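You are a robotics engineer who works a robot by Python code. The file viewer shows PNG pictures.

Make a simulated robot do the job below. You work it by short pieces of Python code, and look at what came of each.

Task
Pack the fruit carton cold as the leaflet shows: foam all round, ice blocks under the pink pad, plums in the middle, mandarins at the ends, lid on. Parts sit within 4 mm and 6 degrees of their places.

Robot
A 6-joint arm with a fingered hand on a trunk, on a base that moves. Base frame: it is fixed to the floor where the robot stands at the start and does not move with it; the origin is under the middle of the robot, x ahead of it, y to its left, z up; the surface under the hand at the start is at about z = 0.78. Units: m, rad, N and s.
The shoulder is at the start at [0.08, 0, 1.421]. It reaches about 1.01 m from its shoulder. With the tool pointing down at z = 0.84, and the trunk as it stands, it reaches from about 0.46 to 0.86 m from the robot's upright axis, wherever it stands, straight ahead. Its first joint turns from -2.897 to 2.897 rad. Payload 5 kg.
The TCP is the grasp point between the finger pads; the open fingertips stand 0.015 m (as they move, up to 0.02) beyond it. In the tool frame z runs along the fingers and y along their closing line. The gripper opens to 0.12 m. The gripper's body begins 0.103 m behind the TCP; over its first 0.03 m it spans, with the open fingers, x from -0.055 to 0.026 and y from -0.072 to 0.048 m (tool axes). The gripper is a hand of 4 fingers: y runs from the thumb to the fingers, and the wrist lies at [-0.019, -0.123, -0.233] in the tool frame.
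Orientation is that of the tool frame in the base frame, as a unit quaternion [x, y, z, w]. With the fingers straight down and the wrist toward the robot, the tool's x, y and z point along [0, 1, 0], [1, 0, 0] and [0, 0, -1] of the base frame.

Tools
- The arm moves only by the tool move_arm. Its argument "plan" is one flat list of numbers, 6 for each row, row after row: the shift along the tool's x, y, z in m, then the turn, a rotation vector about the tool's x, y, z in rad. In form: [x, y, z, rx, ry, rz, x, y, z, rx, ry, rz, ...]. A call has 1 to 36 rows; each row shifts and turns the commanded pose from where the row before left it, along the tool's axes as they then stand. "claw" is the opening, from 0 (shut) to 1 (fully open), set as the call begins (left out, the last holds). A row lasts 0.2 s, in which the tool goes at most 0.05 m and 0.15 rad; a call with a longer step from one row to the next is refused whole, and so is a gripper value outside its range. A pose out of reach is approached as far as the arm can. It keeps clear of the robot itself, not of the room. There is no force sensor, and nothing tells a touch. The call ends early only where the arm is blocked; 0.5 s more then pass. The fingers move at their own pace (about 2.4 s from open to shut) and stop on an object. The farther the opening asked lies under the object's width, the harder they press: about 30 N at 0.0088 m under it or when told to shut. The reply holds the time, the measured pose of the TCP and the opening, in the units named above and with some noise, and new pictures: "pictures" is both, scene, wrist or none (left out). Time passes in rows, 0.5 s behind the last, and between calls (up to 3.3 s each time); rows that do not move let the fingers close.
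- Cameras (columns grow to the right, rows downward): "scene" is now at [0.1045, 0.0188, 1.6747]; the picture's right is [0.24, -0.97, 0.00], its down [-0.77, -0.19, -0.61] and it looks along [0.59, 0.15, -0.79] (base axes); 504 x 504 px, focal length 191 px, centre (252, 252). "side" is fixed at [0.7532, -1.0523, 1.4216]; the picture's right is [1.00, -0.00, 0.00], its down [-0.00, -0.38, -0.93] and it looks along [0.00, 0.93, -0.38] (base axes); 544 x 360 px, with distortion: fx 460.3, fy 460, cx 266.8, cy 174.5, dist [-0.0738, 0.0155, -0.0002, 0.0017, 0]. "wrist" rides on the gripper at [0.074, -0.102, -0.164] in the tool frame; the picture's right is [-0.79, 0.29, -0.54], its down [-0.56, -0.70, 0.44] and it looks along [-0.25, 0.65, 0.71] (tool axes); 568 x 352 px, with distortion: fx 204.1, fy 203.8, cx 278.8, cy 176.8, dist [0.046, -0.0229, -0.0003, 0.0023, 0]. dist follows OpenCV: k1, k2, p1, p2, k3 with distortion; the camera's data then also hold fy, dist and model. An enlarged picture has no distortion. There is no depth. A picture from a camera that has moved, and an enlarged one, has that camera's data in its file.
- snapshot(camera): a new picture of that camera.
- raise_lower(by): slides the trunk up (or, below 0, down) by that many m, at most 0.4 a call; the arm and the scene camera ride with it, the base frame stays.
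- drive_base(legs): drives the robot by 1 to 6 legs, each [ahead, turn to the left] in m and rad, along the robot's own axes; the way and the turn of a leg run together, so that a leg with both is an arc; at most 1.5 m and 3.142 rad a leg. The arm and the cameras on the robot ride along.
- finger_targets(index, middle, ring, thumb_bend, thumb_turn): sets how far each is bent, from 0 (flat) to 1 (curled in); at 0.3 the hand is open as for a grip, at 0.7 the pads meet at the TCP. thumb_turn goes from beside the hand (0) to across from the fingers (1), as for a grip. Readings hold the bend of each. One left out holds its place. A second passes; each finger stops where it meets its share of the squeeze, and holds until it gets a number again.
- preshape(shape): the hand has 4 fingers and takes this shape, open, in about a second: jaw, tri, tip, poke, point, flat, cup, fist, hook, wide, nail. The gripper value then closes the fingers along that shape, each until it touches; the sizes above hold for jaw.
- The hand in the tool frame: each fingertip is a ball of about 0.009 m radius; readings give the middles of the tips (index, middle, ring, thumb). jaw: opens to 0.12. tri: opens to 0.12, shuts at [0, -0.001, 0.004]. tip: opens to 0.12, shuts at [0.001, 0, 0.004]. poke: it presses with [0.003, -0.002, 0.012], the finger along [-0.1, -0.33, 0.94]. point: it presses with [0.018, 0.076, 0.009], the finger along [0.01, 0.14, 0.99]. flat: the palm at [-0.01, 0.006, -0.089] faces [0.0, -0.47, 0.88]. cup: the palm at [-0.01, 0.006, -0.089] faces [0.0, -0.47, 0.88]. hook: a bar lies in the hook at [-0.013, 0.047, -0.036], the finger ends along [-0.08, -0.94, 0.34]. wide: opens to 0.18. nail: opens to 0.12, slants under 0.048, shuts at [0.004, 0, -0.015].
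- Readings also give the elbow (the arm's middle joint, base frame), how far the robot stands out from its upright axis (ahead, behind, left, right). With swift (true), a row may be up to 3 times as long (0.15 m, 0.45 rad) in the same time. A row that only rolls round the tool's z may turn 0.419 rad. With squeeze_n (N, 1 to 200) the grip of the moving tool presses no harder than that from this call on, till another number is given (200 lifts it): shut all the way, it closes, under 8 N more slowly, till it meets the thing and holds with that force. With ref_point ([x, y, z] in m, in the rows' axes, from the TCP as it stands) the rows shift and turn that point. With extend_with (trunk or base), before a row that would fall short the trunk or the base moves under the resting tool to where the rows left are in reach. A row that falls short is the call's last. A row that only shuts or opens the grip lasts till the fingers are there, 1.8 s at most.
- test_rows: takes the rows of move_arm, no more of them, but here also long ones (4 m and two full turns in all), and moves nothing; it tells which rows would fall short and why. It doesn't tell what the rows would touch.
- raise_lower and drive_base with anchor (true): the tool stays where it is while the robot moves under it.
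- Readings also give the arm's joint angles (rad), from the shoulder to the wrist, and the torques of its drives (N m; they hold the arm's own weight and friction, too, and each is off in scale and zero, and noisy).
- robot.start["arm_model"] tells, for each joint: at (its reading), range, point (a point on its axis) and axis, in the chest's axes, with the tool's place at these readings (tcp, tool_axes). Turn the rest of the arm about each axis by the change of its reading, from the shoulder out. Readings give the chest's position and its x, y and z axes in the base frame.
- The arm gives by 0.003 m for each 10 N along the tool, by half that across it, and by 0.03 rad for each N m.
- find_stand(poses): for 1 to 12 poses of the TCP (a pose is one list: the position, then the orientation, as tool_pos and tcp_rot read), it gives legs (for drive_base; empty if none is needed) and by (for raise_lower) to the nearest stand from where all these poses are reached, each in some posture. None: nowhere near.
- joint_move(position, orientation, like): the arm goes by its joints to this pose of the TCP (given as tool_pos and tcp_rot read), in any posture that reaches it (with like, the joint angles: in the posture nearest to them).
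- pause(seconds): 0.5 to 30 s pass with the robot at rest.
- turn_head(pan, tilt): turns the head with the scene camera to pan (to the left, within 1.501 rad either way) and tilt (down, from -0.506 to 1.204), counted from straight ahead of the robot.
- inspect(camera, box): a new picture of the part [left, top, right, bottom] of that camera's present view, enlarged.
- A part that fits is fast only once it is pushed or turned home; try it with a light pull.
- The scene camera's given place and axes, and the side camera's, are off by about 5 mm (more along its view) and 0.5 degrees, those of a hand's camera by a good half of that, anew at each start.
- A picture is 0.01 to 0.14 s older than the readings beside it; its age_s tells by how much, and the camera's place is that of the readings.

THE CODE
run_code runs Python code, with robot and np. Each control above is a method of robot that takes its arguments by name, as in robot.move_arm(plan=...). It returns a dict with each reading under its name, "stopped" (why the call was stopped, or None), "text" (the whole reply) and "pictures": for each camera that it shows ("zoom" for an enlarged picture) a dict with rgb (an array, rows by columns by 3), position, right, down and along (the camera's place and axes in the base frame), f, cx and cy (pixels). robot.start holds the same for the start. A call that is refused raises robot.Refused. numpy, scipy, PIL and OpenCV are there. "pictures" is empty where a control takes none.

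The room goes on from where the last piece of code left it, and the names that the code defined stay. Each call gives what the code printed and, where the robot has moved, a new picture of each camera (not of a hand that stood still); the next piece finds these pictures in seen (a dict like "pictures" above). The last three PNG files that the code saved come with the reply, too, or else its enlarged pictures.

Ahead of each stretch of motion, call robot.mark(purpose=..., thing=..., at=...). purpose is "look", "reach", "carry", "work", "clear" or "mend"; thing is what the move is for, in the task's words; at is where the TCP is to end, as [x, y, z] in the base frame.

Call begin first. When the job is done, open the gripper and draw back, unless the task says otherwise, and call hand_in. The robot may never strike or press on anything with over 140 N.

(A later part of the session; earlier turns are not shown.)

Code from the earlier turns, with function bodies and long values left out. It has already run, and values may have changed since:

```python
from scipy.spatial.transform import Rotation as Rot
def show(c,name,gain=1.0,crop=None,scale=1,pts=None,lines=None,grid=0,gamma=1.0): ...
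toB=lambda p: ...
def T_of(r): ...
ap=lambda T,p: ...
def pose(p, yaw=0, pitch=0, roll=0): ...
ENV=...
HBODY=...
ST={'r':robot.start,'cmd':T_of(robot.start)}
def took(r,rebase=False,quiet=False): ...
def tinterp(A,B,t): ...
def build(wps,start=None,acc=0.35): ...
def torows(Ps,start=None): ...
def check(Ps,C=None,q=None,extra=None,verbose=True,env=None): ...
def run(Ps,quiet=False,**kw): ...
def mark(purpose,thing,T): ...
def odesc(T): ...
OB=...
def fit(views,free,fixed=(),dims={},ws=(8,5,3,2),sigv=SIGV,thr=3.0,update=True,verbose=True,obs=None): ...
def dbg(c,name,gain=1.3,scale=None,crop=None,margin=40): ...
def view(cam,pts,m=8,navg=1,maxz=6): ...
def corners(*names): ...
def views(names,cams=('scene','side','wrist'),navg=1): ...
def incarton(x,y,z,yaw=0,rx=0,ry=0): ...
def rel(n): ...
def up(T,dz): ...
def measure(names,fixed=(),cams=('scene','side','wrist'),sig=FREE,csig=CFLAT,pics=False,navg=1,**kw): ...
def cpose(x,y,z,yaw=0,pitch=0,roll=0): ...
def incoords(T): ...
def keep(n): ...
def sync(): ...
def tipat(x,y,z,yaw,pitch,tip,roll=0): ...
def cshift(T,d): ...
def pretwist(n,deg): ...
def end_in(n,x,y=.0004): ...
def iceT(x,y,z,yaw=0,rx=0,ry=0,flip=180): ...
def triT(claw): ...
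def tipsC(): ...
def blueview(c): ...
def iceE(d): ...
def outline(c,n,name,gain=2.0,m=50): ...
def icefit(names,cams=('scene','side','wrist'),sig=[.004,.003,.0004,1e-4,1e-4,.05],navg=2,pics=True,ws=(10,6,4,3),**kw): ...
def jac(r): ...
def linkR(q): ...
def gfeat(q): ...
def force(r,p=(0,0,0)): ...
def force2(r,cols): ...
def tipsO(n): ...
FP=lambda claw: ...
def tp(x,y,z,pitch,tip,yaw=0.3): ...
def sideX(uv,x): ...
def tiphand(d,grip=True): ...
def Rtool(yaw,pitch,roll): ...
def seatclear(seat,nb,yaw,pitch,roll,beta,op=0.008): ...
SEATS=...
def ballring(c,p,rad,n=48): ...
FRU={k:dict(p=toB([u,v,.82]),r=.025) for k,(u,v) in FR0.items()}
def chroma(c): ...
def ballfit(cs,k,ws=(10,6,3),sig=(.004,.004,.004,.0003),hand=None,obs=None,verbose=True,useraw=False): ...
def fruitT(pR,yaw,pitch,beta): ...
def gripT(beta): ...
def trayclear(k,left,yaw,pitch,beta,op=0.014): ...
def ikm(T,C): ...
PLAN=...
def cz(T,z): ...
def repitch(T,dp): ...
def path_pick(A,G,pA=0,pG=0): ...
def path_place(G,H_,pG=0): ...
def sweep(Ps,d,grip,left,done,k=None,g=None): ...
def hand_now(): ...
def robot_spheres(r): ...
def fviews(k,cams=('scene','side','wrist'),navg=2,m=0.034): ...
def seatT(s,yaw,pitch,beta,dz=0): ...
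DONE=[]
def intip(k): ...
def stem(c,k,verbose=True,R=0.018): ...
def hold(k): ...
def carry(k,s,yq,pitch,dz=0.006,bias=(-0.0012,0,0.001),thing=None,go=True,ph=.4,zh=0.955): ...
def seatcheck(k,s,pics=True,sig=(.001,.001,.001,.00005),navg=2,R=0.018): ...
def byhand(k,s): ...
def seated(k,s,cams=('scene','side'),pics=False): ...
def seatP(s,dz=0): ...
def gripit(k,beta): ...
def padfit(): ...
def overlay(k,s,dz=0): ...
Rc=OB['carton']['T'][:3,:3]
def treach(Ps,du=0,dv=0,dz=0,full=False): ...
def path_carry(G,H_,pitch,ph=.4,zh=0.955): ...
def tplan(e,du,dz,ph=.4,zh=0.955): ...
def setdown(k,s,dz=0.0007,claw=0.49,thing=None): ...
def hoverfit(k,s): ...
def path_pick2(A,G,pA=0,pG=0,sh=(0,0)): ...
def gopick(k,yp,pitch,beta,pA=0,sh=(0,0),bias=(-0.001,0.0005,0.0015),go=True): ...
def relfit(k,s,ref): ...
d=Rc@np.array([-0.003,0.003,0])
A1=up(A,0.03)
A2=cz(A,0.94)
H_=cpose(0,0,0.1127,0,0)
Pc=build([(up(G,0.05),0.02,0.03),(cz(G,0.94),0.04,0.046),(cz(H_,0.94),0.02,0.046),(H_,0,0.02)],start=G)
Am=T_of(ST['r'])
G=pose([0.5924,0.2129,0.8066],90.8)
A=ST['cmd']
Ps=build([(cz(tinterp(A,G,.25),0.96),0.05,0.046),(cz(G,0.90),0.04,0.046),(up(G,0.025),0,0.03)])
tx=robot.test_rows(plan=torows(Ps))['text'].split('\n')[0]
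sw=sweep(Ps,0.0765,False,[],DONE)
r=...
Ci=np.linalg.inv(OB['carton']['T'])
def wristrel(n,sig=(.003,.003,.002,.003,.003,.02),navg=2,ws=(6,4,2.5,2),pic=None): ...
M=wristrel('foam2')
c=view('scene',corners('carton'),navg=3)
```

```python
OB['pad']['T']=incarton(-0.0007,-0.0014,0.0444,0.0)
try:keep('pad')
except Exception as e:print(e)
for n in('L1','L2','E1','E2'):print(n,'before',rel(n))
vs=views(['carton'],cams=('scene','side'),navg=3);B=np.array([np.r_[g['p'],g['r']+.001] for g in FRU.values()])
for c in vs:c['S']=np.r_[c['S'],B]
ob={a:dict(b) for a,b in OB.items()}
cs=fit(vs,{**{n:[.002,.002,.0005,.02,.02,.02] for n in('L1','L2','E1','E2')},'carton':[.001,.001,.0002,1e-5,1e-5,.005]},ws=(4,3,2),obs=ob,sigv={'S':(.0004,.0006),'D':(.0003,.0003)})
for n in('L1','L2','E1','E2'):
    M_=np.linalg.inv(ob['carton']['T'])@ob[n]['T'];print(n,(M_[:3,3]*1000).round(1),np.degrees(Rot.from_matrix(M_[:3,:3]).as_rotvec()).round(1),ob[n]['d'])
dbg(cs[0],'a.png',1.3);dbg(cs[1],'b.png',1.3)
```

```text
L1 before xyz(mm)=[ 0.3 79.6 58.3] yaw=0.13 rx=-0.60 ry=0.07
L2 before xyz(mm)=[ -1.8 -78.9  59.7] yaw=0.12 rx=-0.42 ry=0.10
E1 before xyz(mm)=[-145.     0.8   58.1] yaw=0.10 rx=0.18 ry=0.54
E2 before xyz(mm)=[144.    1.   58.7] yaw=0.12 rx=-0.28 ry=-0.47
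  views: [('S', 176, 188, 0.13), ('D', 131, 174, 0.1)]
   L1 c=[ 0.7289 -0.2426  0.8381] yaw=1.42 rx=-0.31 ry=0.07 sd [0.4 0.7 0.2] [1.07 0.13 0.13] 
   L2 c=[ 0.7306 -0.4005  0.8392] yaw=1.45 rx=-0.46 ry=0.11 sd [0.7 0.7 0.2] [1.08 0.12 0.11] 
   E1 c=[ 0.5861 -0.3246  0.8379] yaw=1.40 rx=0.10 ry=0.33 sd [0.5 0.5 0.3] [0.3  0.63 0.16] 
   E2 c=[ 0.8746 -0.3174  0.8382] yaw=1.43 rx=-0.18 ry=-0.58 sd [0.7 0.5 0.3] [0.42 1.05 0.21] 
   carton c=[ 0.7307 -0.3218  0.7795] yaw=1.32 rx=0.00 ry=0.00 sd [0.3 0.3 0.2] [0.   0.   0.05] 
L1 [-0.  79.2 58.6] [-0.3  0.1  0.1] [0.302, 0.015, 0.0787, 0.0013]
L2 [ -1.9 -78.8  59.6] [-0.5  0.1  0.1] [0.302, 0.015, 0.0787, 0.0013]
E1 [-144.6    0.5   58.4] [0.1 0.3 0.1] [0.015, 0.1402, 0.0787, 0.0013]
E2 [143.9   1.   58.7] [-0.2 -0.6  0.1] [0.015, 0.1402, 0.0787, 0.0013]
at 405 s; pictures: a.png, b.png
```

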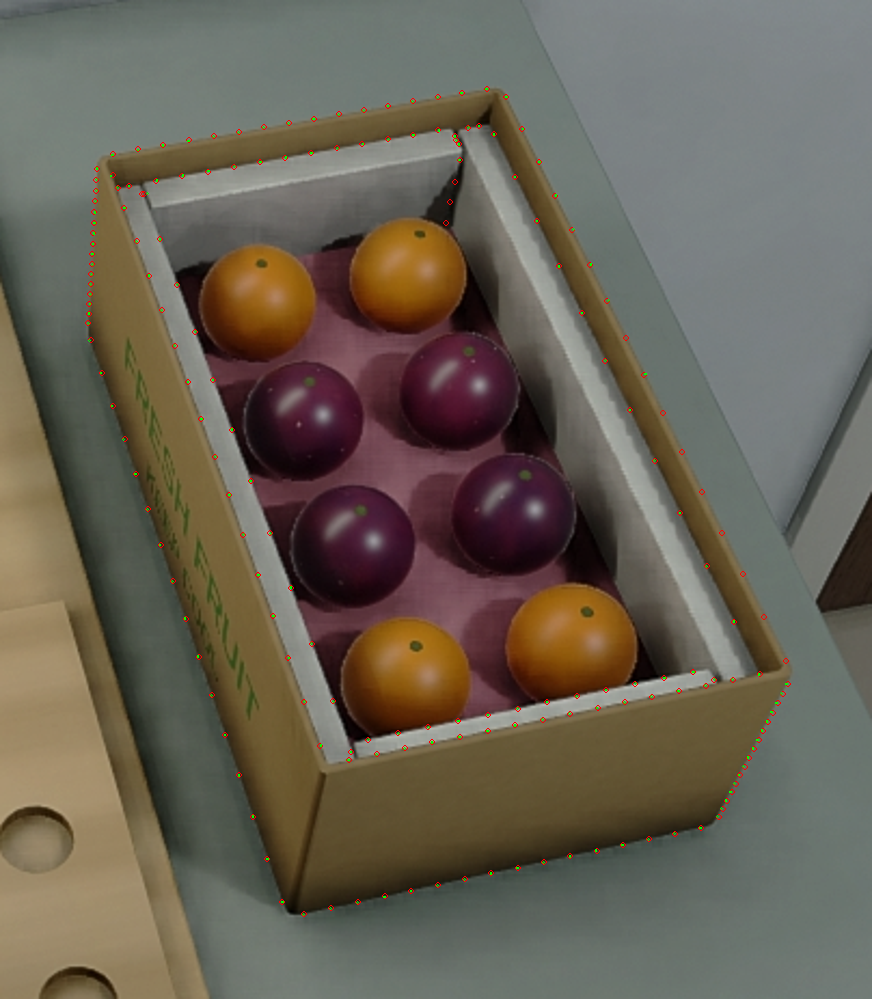

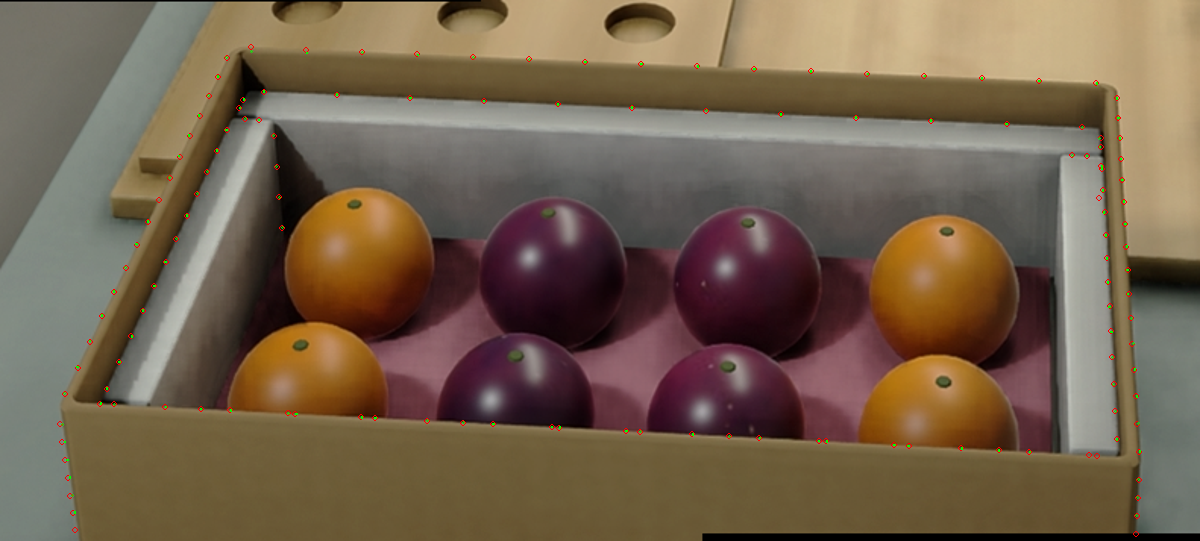

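```python
Rf=OB['foam2']['T'][:3,:3]
def tipsW(n):
    M=wristrel(n);return np.array([(ap(np.linalg.inv(M),f)*1000).round(1) for f in np.array(ST['r']['fingertips'])[[0,3]]])
T=ST['cmd'].copy();T[:3,3]+=Rf@np.array([-0.0003,-0.0056,-0.009])
r=run([T]);tw=tipsW('foam2');print(tw,force(r)[0])
e=tw.mean(0)
if abs(e[0])<2.2 and abs(e[1])<2.2:
    T=ST['cmd'].copy();T[:3,3]+=Rf@np.array([-e[0]*.6,-e[1]*.6,-(tw[0,2]-2.8)])/1000
    r=run(build([(T,0,0.008)]));tw=tipsW('foam2');print(tw,force(r)[0],r['fingertips'])
    c=view('side',[ap(T_of(r),[a,b,c_]) for a in(-.04,.04) for b in(-.05,.05) for c_ in(-.04,.02)],navg=2);show(c,'a.png',1.3,scale=1.5)
```

```text
t=405.5 stop=None uvz=[0.5944 0.2143 0.8241] yaw=90.90 pitch=-0.01 roll=-0.34 err=[-3.6  1.6  1.5] w=0.0333 q=[-0.223, 0.244, 0.0, 1.571, 0.632, -1.646, -1.274] trunk=1.3985
[[ 26.4  -2.1  18.7]
 [-26.4  -3.4  21.1]] [-0.1  0.8 -1.1]
at 405 s; pictures: scene, wrist, side, 2770_zoom.png, 2771_zoom.png, 2772_zoom.png
```

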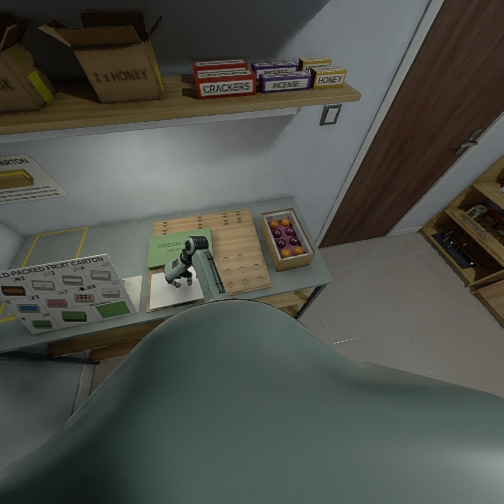

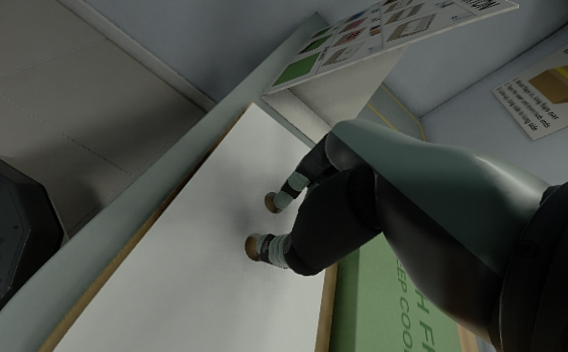

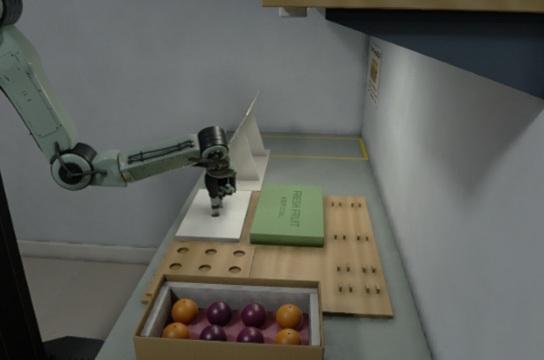

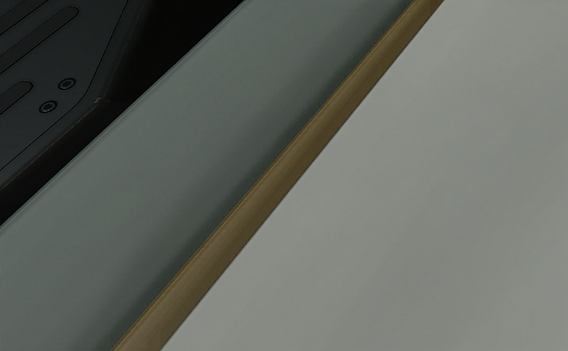

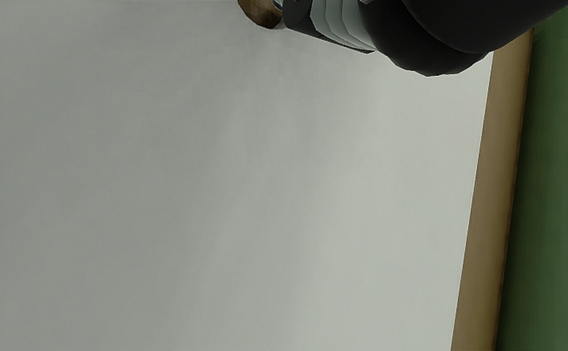

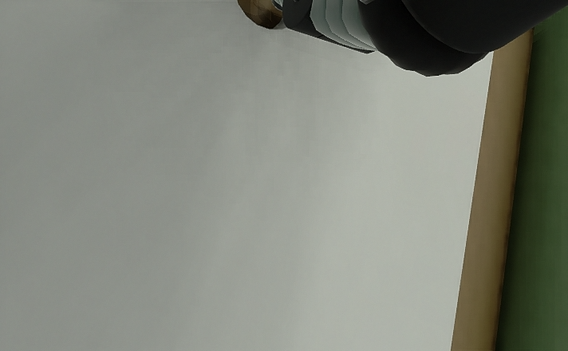

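```python
T=ST['cmd'].copy();T[:3,3]+=Rf@np.array([0,0.0012,-0.006])
r=run([T]);tw=tipsW('foam2');print(tw,force(r)[0])
e=tw.mean(0)
if abs(e[0])<2.2 and abs(e[1])<2.2:
    T=ST['cmd'].copy();T[:3,3]+=Rf@np.array([0,0,-(tw[0,2]-2.8)])/1000
    r=run(build([(T,0,0.008)]));tw=tipsW('foam2');print(tw,force(r)[0],r['fingertips'])
    c=view('side',[ap(T_of(r),[a,b,c_]) for a in(-.04,.04) for b in(-.05,.05) for c_ in(-.04,.02)],navg=2);show(c,'a.png',1.3,scale=1.5)
    c=view('wrist',[ap(T_of(r),[a,b,c_]) for a in(-.03,.03) for b in(-.05,.05) for c_ in(-.01,.02)],navg=2);show(c,'b.png',1.3,scale=1.5)
```

```text
t=405.9 stop=None uvz=[0.5923 0.2133 0.8173] yaw=90.90 pitch=-0.01 roll=-0.34 err=[-4.5  0.7  0.7] w=0.0333 q=[-0.222, 0.237, 0.0, 1.56, 0.632, -1.634, -1.283] trunk=1.3985
[[ 26.9   1.5  12.8]
 [-25.9   0.3  15.3]] [-0.6  0.7 -0.9]
t=406.6 stop=None uvz=[0.593  0.2137 0.8082] yaw=90.90 pitch=-0.02 roll=-0.46 err=[-3.8  1.   1.6] w=0.0333 q=[-0.222, 0.237, 0.0, 1.536, 0.63, -1.611, -1.3] trunk=1.3985
[[ 26.4   0.5   3.1]
 [-26.4  -0.7   5.4]] [ 0.1  0.1 -0.2] [[0.0014, 0.026, 0.0055], [-0.0109, -0.0044, -0.0553], [-0.0329, -0.0079, -0.0649], [0.0002, -0.0268, 0.0031]]
at 407 s; pictures: scene, wrist, side, a.png, b.png
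```

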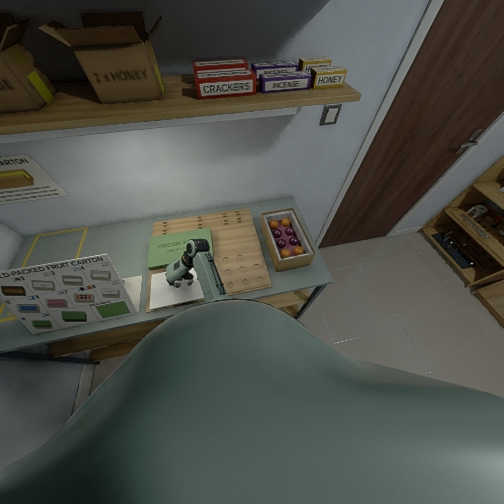

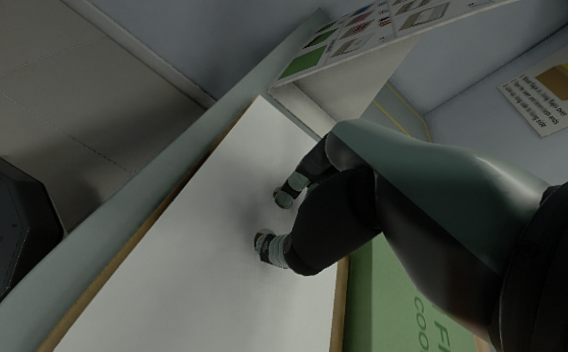

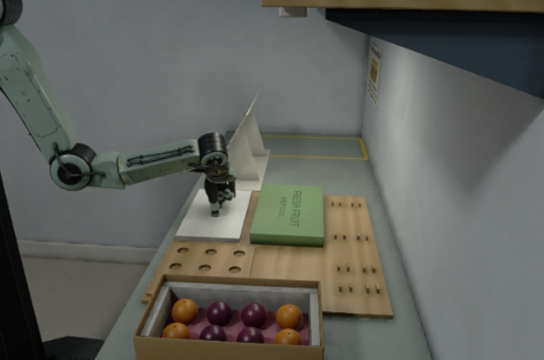

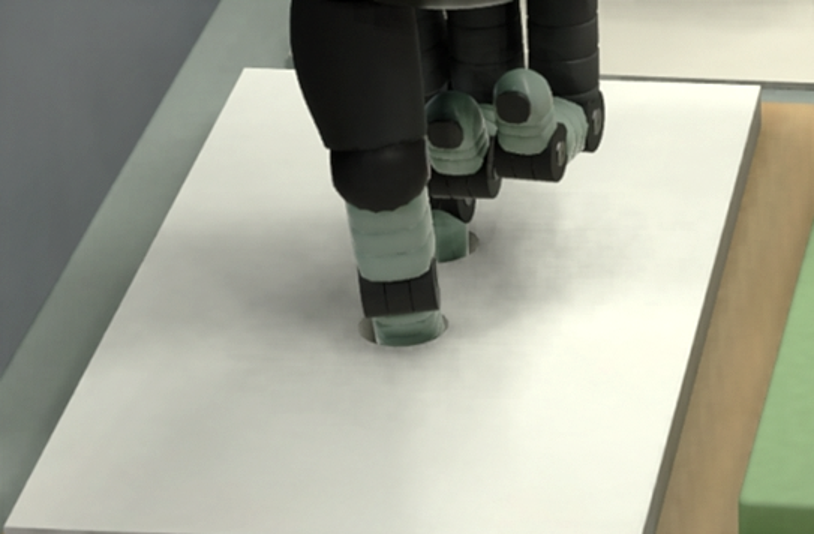

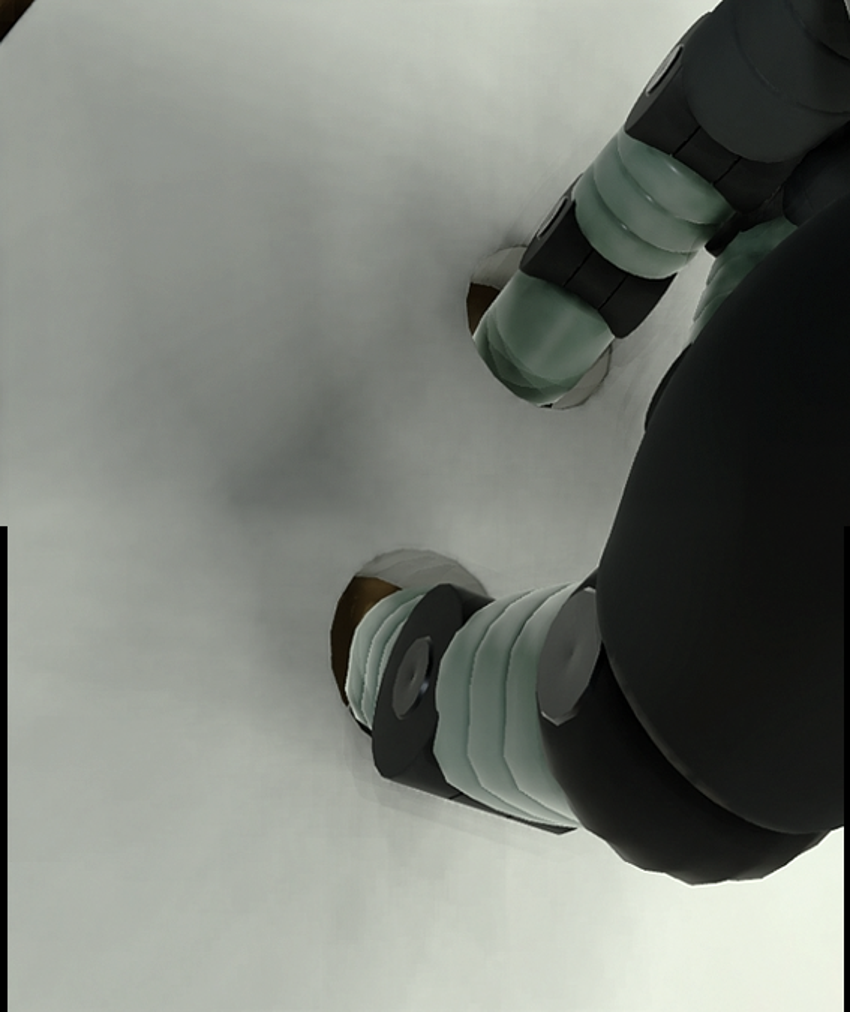

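```python
r=run([up(ST['cmd'],-0.0015)]);print(force(r)[0])
r=run([ST['cmd']],claw=0,squeeze_n=12);print(force(r)[0],r['fingertips'])
M=wristrel('foam2',sig=(.003,.003,.002,.02,.02,.02));print([(ap(np.linalg.inv(M),f)*1000).round(1) for f in np.array(ST['r']['fingertips'])[[0,3]]],odesc(T_of(r)@M))
c=view('wrist',[ap(T_of(r),[a,b,c_]) for a in(-.03,.03) for b in(-.05,.05) for c_ in(-.01,.02)],navg=2);show(c,'b.png',1.3,scale=1.2)
```

```text
t=407.2 stop=None uvz=[0.5929 0.2132 0.8079] yaw=90.90 pitch=-0.01 roll=-0.34 err=[-3.9  0.5  2.8] w=0.0338 q=[-0.22, 0.236, 0.0, 1.534, 0.634, -1.609, -1.302] trunk=1.3977
[0.3 1.5 0.7]
t=408.5 stop=None uvz=[0.5935 0.2138 0.8082] yaw=90.79 pitch=-0.25 roll=-0.45 err=[-3.3  1.2  3.1] w=0.0219 q=[-0.22, 0.236, 0.0, 1.534, 0.635, -1.607, -1.302] trunk=1.3977
[1.6 2.1 2.5] [[0.0021, 0.0195, 0.0051], [-0.0114, -0.0042, -0.0609], [-0.0344, -0.0079, -0.0706], [-0.0004, -0.0207, 0.0027]]
[array([19.8,  0.5,  2.9]), array([-20.4,  -1.4,   5.2])] c=[0.5922 0.2135 0.8002] yaw=91.61 rx=-0.00 ry=-0.01
at 409 s; pictures: scene, wrist, side, b.png
```

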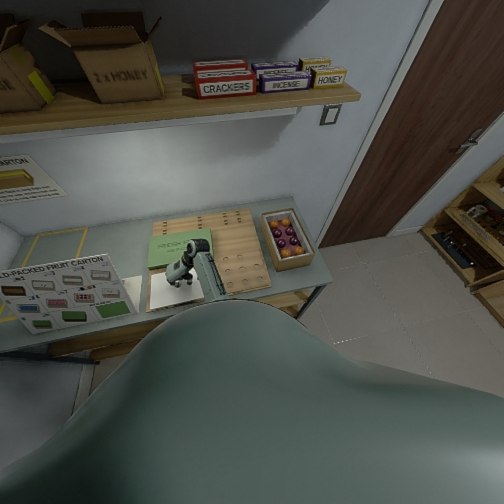

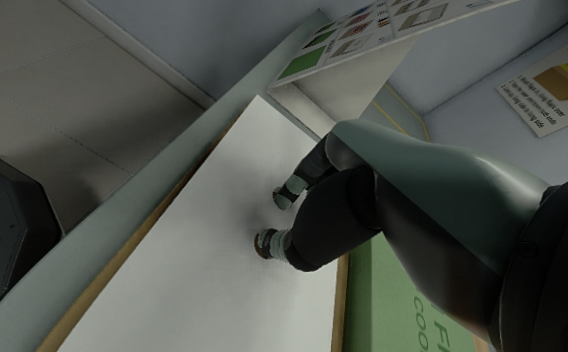

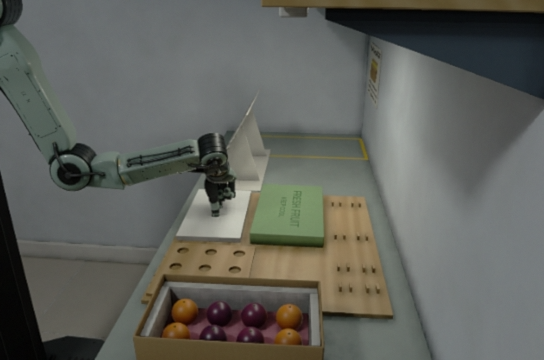

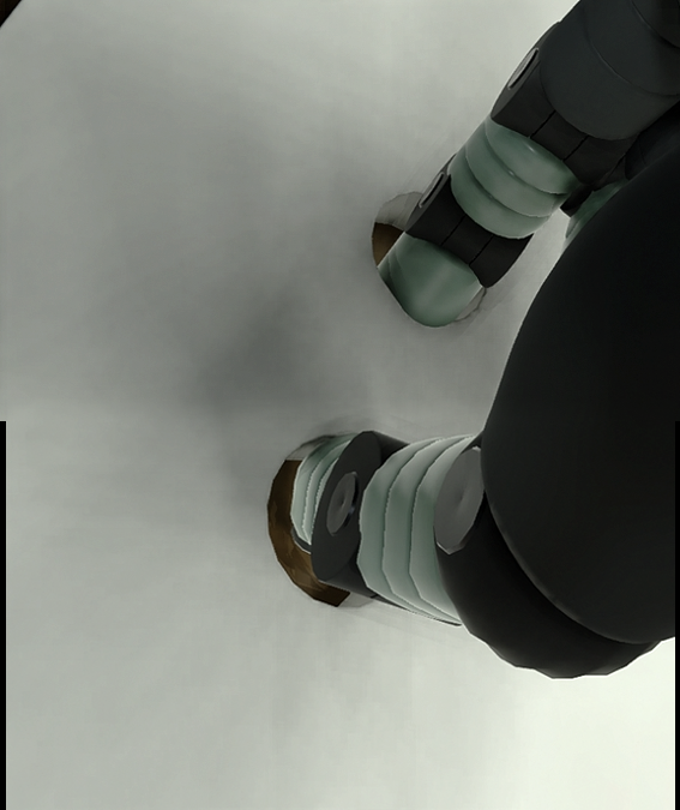

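```python
OB['foam2']['T']=T_of(r)@M;Mg=M.copy()
mark('carry','top foam',cpose(0,0,0.1135))
r=run(build([(up(ST['cmd'],0.035),0,0.015)]));OB['foam2']['T']=T_of(r)@Mg
M=wristrel('foam2',sig=(.003,.003,.003,.04,.04,.02),ws=(8,5,3,2),pic='a.png');print([(ap(np.linalg.inv(M),f)*1000).round(1) for f in np.array(ST['r']['fingertips'])[[0,3]]],odesc(T_of(r)@M),r['fingertips'])
```

```text
t=409.5 stop=None uvz=[0.5929 0.2127 0.8408] yaw=91.01 pitch=-0.02 roll=-0.57 err=[-3.9  0.   0.7] w=0.0218 q=[-0.22, 0.244, 0.0, 1.623, 0.635, -1.686, -1.246] trunk=1.3977
[array([19.6, -1.1,  3.9]), array([-21. ,  -2.3,   5.2])] c=[0.5909 0.2129 0.8328] yaw=91.39 rx=-0.09 ry=0.17 [[0.0011, 0.0198, 0.0041], [-0.0112, -0.003, -0.0688], [-0.0325, -0.0058, -0.077], [-0.0004, -0.0207, 0.0027]]
at 410 s; pictures: scene, wrist, side, a.png
```

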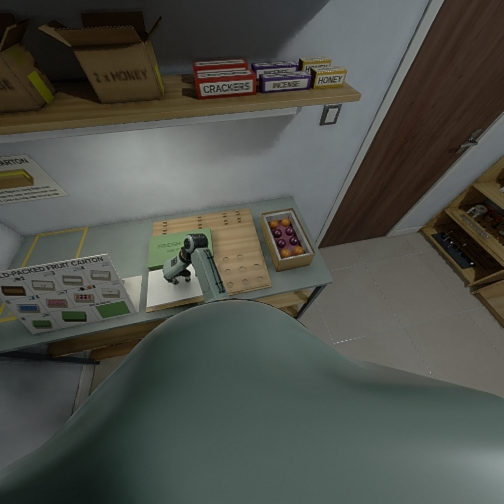

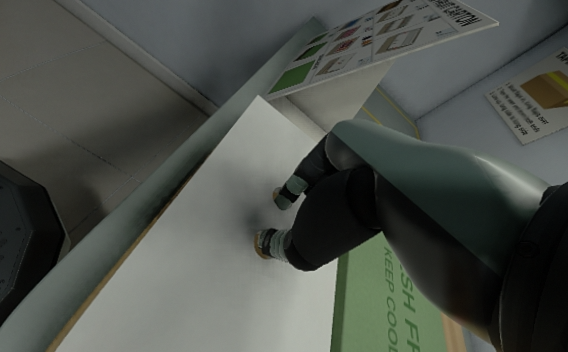

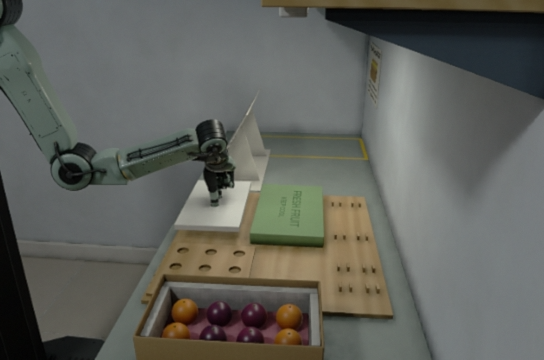

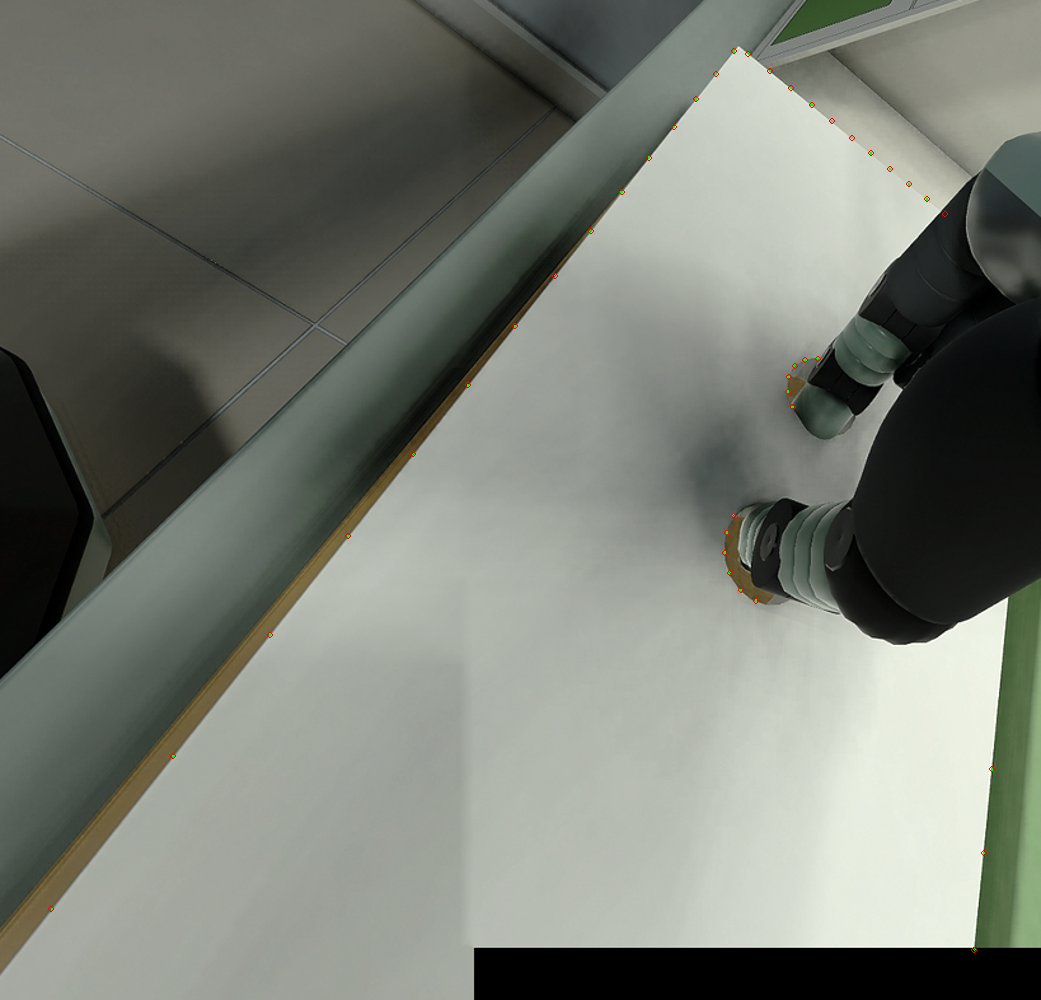

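```python
Mg=M.copy();A=ST['cmd']
Ht=incarton(-0.003,0,0.114+0.0074+0.010,0,0,2.0)@np.linalg.inv(Mg);Ht[:3,3]-=toB([-0.0025,0,0.002])
Ps=build([(cz(tinterp(A,Ht,.08),0.935),0.04,0.035),(cz(Ht,0.945),0.025,0.04),(Ht,0,0.015)])
fs=np.array([np.r_[ap(Mg,[a,b,0]),.0074] for a in np.linspace(-.1435,.1435,15) for b in np.linspace(-.0785,.0785,9)])
check(Ps,extra=fs);tx=robot.test_rows(plan=torows(Ps))['text'].split('\n')[0];print(tx)
if 'every row' in tx:
    r=run(Ps);OB['foam2']['T']=T_of(r)@Mg
    cs=measure(['foam2'],sig=[.003,.003,.003,.03,.03,.02],navg=2,pics=True,ws=(8,5,3,2))
```

```text
rows=19 ikerr=0.0000 elbow=[1.40,1.87] wrist=-1.88 j7=[-1.23,-0.60] sh=0.26 {'leaflet': 0.06, 'table': 0.053, 'parts': -0.012, 'cw0': 0.015, 'cw1': 0.006, 'cw2': 0.006, 'cw3': 0.006}
every row is in reach
t=413.6 stop=None uvz=[ 0.7281 -0.3221  0.9198] yaw=1.30 pitch=1.69 roll=-0.47 err=[-2.   1.6  2.9] w=0.0219 q=[0.616, 0.536, 0.0, 1.41, 0.356, -1.438, -0.607] trunk=1.3977
  views: [('S', 119, 123, 0.28), ('D', 139, 174, 0.15), ('W', 48, 75, 0.07)]
   foam2 c=[ 0.7284 -0.3217  0.9106] yaw=1.66 rx=0.15 ry=2.10 sd [0.1 0.2 0.2] [0.07 0.05 0.05] 
   carton c=[ 0.7307 -0.3213  0.7791] yaw=1.29 rx=0.00 ry=0.00 sd [0.1 0.2 0.2] [0.   0.   0.05] 
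   rel foam2 xyz(mm)=[ -2.3  -0.4 131.5] yaw=0.38 rx=0.15 ry=2.10
at 414 s; pictures: scene, wrist, side, a.png, b.png, c.png
```

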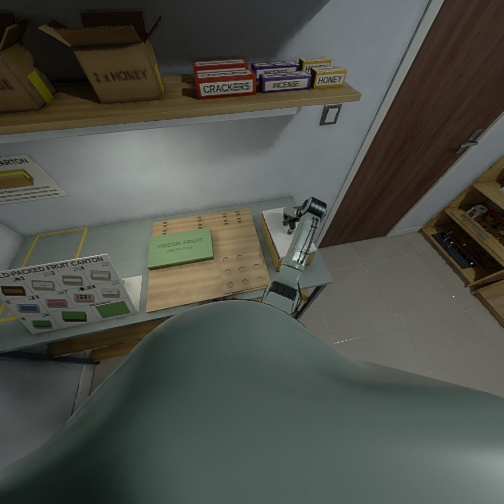

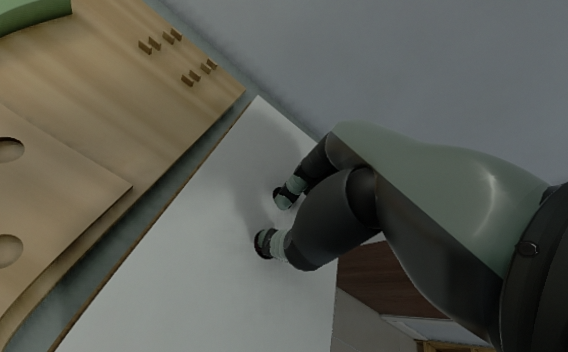

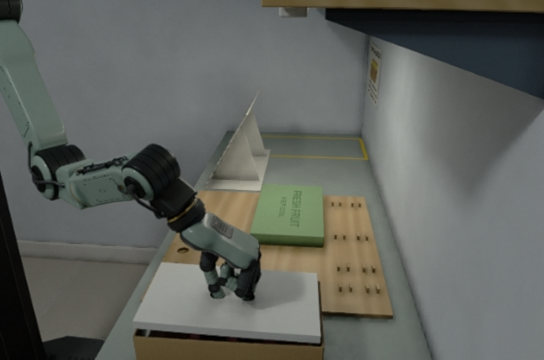

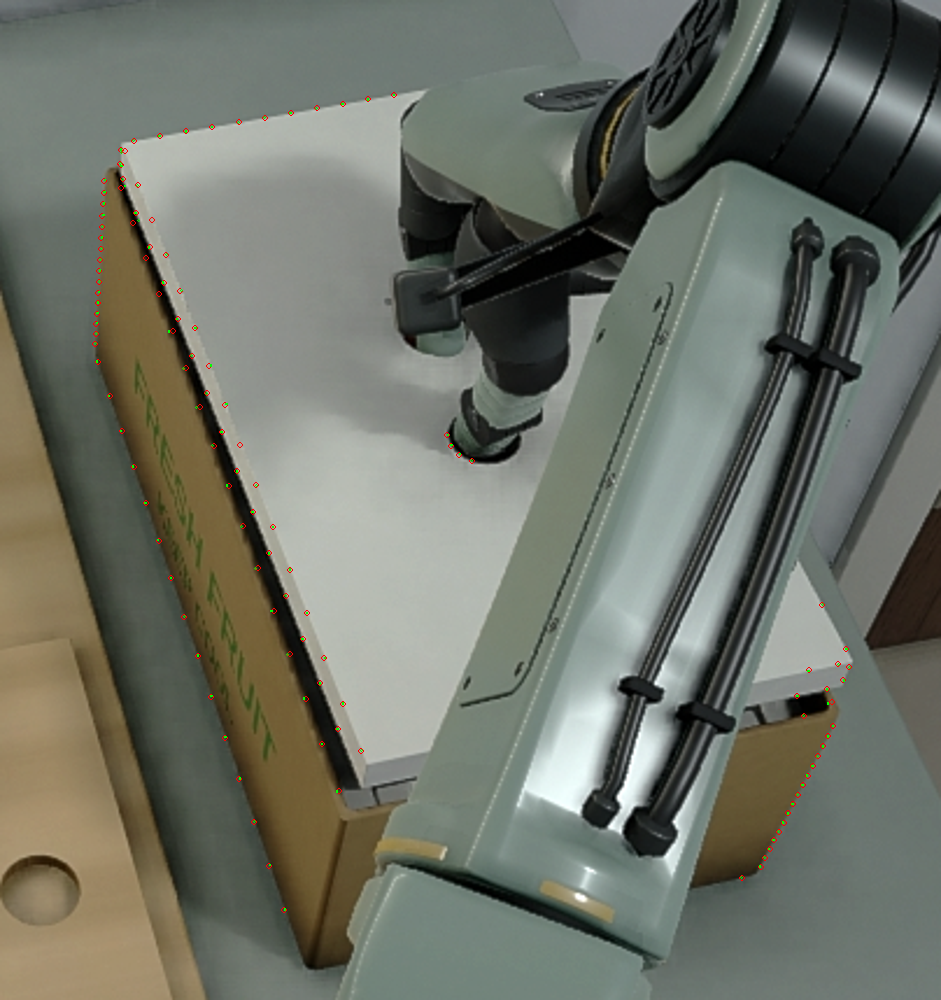

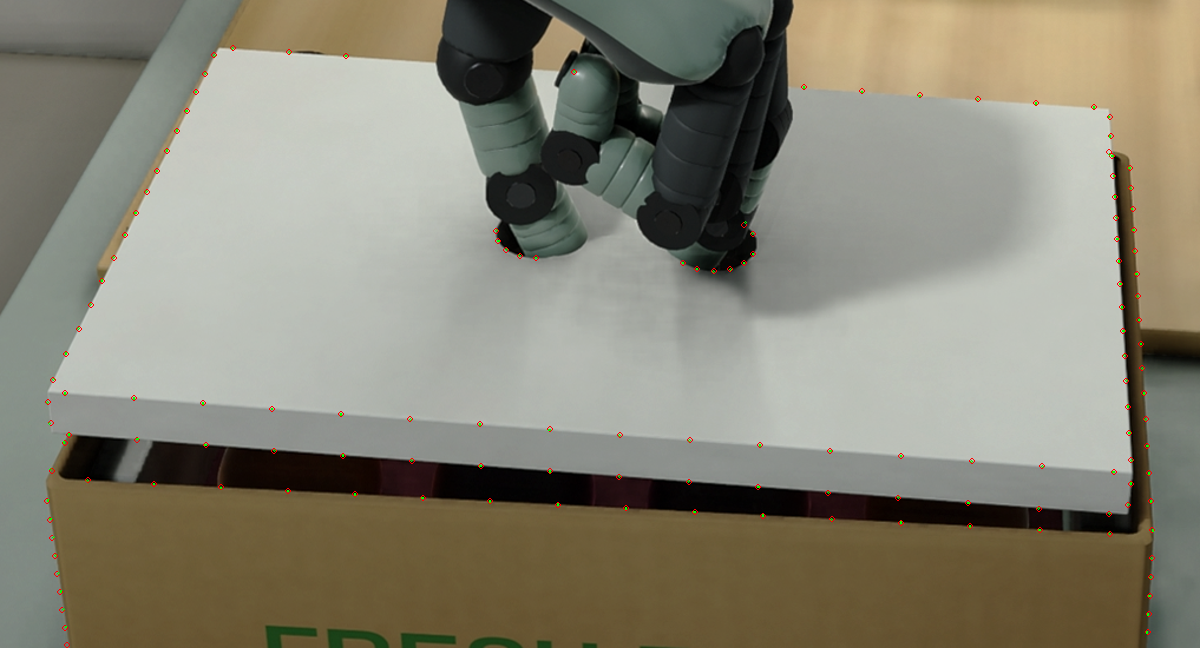

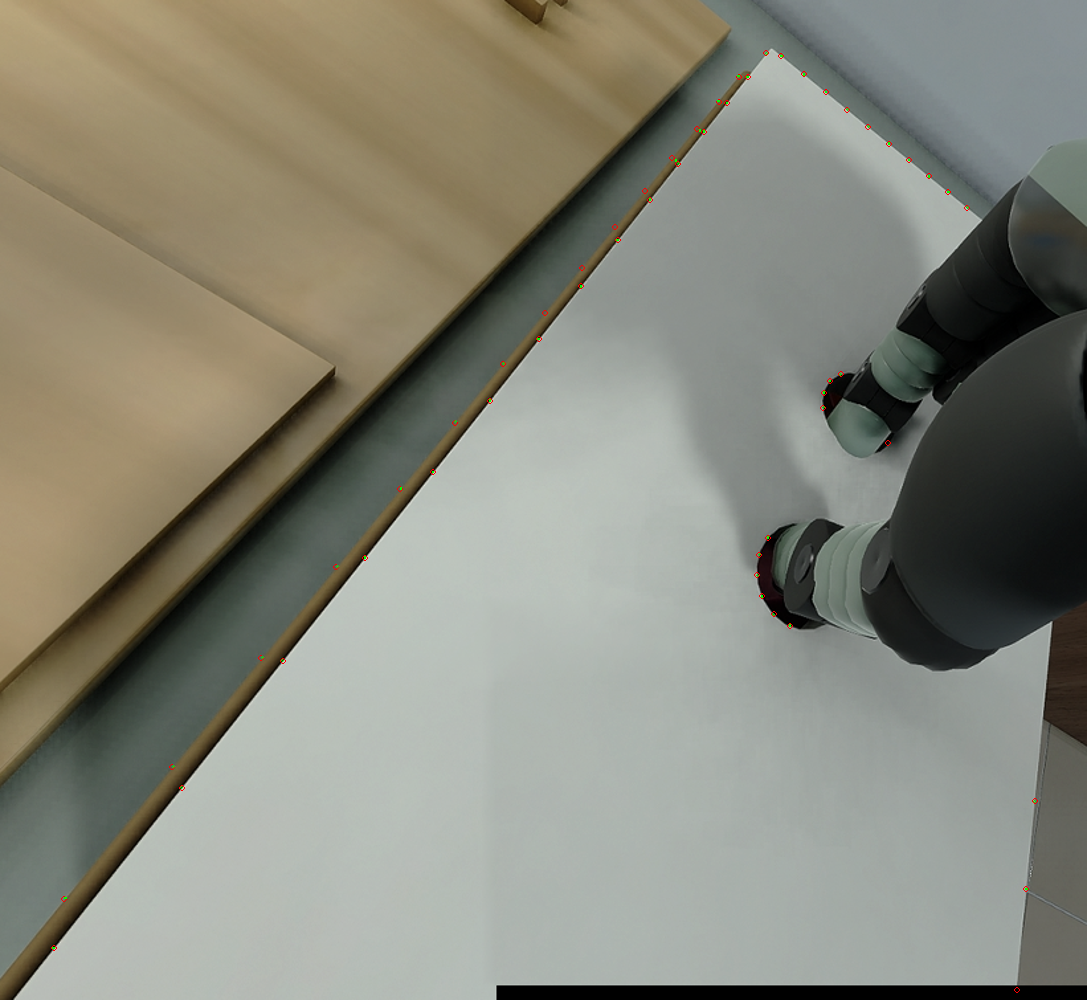

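```python
def goto_obj(n,Tt,v=0.008):
    T=Tt@np.linalg.inv(OB[n]['T'])@ST['cmd'];G_=np.linalg.inv(T_of(ST['r']))@OB[n]['T']
    r=run(build([(T,0,v)]));OB[n]['T']=T_of(r)@G_;return r
r=goto_obj('foam2',incarton(-0.0023,-0.0003,0.1233,0.1,0.1,2.1));print(force(r)[0])
cs=measure(['foam2'],sig=[.002,.002,.002,.03,.02,.01],navg=2,pics=False,ws=(6,4,2.5,2));dbg(cs[0],'a.png',1.3);dbg(cs[1],'b.png',1.3)
```

```text
t=414.3 stop=None uvz=[ 0.7292 -0.3229  0.9125] yaw=0.97 pitch=1.61 roll=-0.39 err=[-0.9  0.8  3.7] w=0.0219 q=[0.614, 0.527, 0.0, 1.401, 0.351, -1.415, -0.606] trunk=1.3977
[-0.3 -0.1  0.5]
  views: [('S', 119, 125, 0.25), ('D', 129, 171, 0.16), ('W', 47, 76, 0.08)]
   foam2 c=[ 0.7284 -0.3214  0.9028] yaw=1.21 rx=0.01 ry=2.08 sd [0.1 0.3 0.2] [0.08 0.06 0.05] 
   carton c=[ 0.7306 -0.3213  0.7792] yaw=1.29 rx=0.00 ry=0.00 sd [0.1 0.3 0.2] [0.   0.   0.06] 
   rel foam2 xyz(mm)=[ -2.2  -0.1 123.6] yaw=-0.08 rx=0.01 ry=2.08
at 414 s; pictures: scene, wrist, side, a.png, b.png
```

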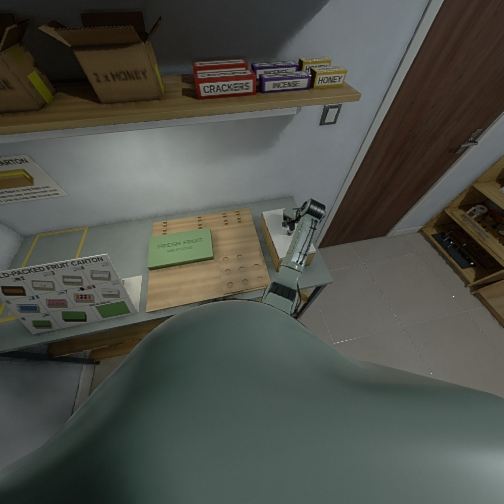

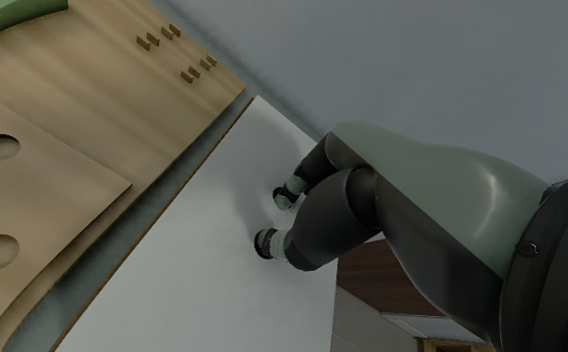

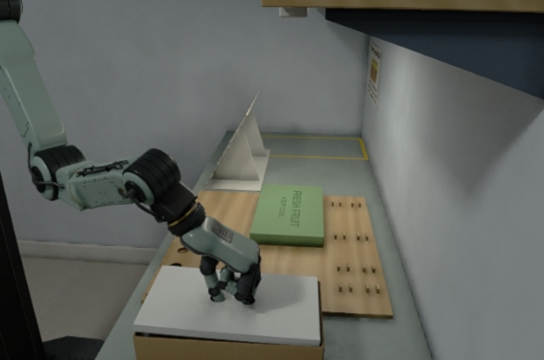

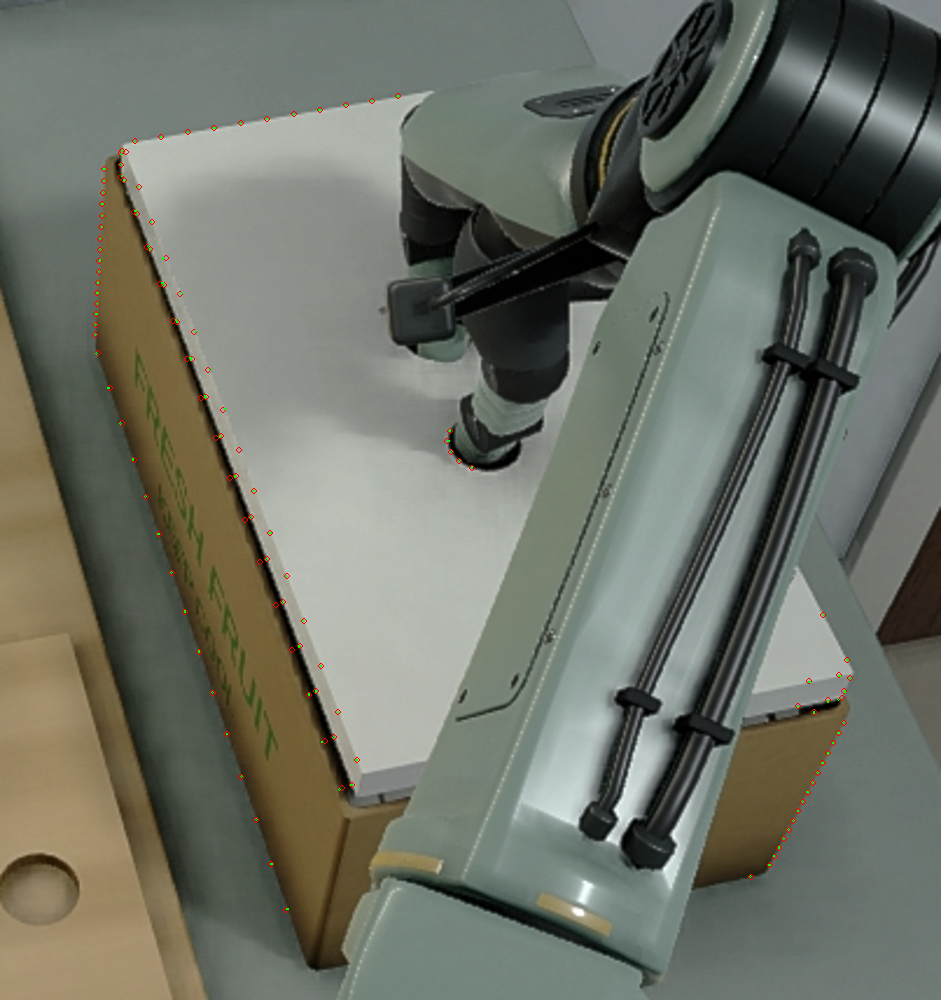

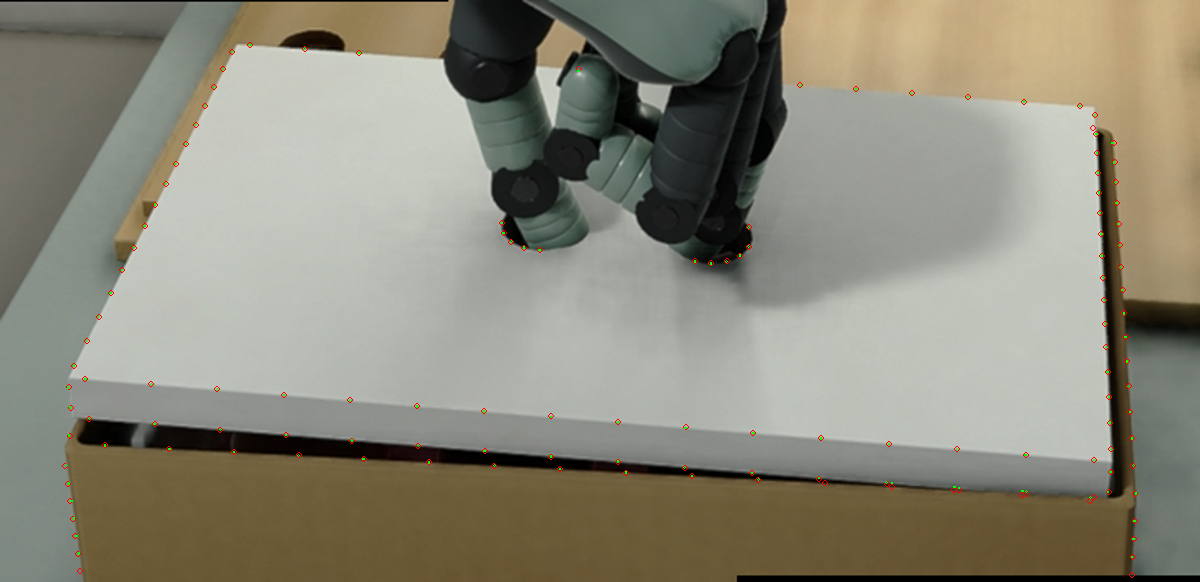

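```python
n='foam2';G_=np.linalg.inv(T_of(ST['r']))@OB[n]['T'];D=lambda Tt:Tt@np.linalg.inv(OB[n]['T'])@ST['cmd']
Ps=build([(D(incarton(0.0002,-0.0001,0.1215,0,0,2.0)),0.001,0.005),(D(incarton(0.0002,-0.0001,0.114,0,0,0.8)),0,0.005)])
r=run(Ps);OB[n]['T']=T_of(r)@G_;print(force(r)[0])
cs=measure(['foam2'],sig=[.002,.002,.003,.03,.02,.01],navg=2,pics=False,ws=(6,4,2.5,2));dbg(cs[0],'a.png',1.3);dbg(cs[1],'b.png',1.3)
```

```text
t=415.4 stop=None uvz=[ 0.731  -0.3218  0.9021] yaw=0.82 pitch=0.46 roll=-0.67 err=[-1.4  1.8  2.9] w=0.0219 q=[0.614, 0.51, 0.0, 1.395, 0.363, -1.375, -0.618] trunk=1.3977
[ 0.5 -0.  -0.6]
  views: [('S', 116, 126, 0.25), ('D', 122, 167, 0.22), ('W', 52, 101, 0.07)]
   foam2 c=[ 0.7302 -0.3198  0.8931] yaw=1.26 rx=-0.15 ry=0.77 sd [0.1 0.3 0.2] [0.08 0.06 0.06] 
   carton c=[ 0.7304 -0.3228  0.7803] yaw=1.27 rx=0.00 ry=0.00 sd [0.1 0.3 0.2] [0.   0.   0.06] 
   rel foam2 xyz(mm)=[ -0.1   3.  112.8] yaw=-0.01 rx=-0.15 ry=0.77
at 415 s; pictures: scene, wrist, side, a.png, b.png
```

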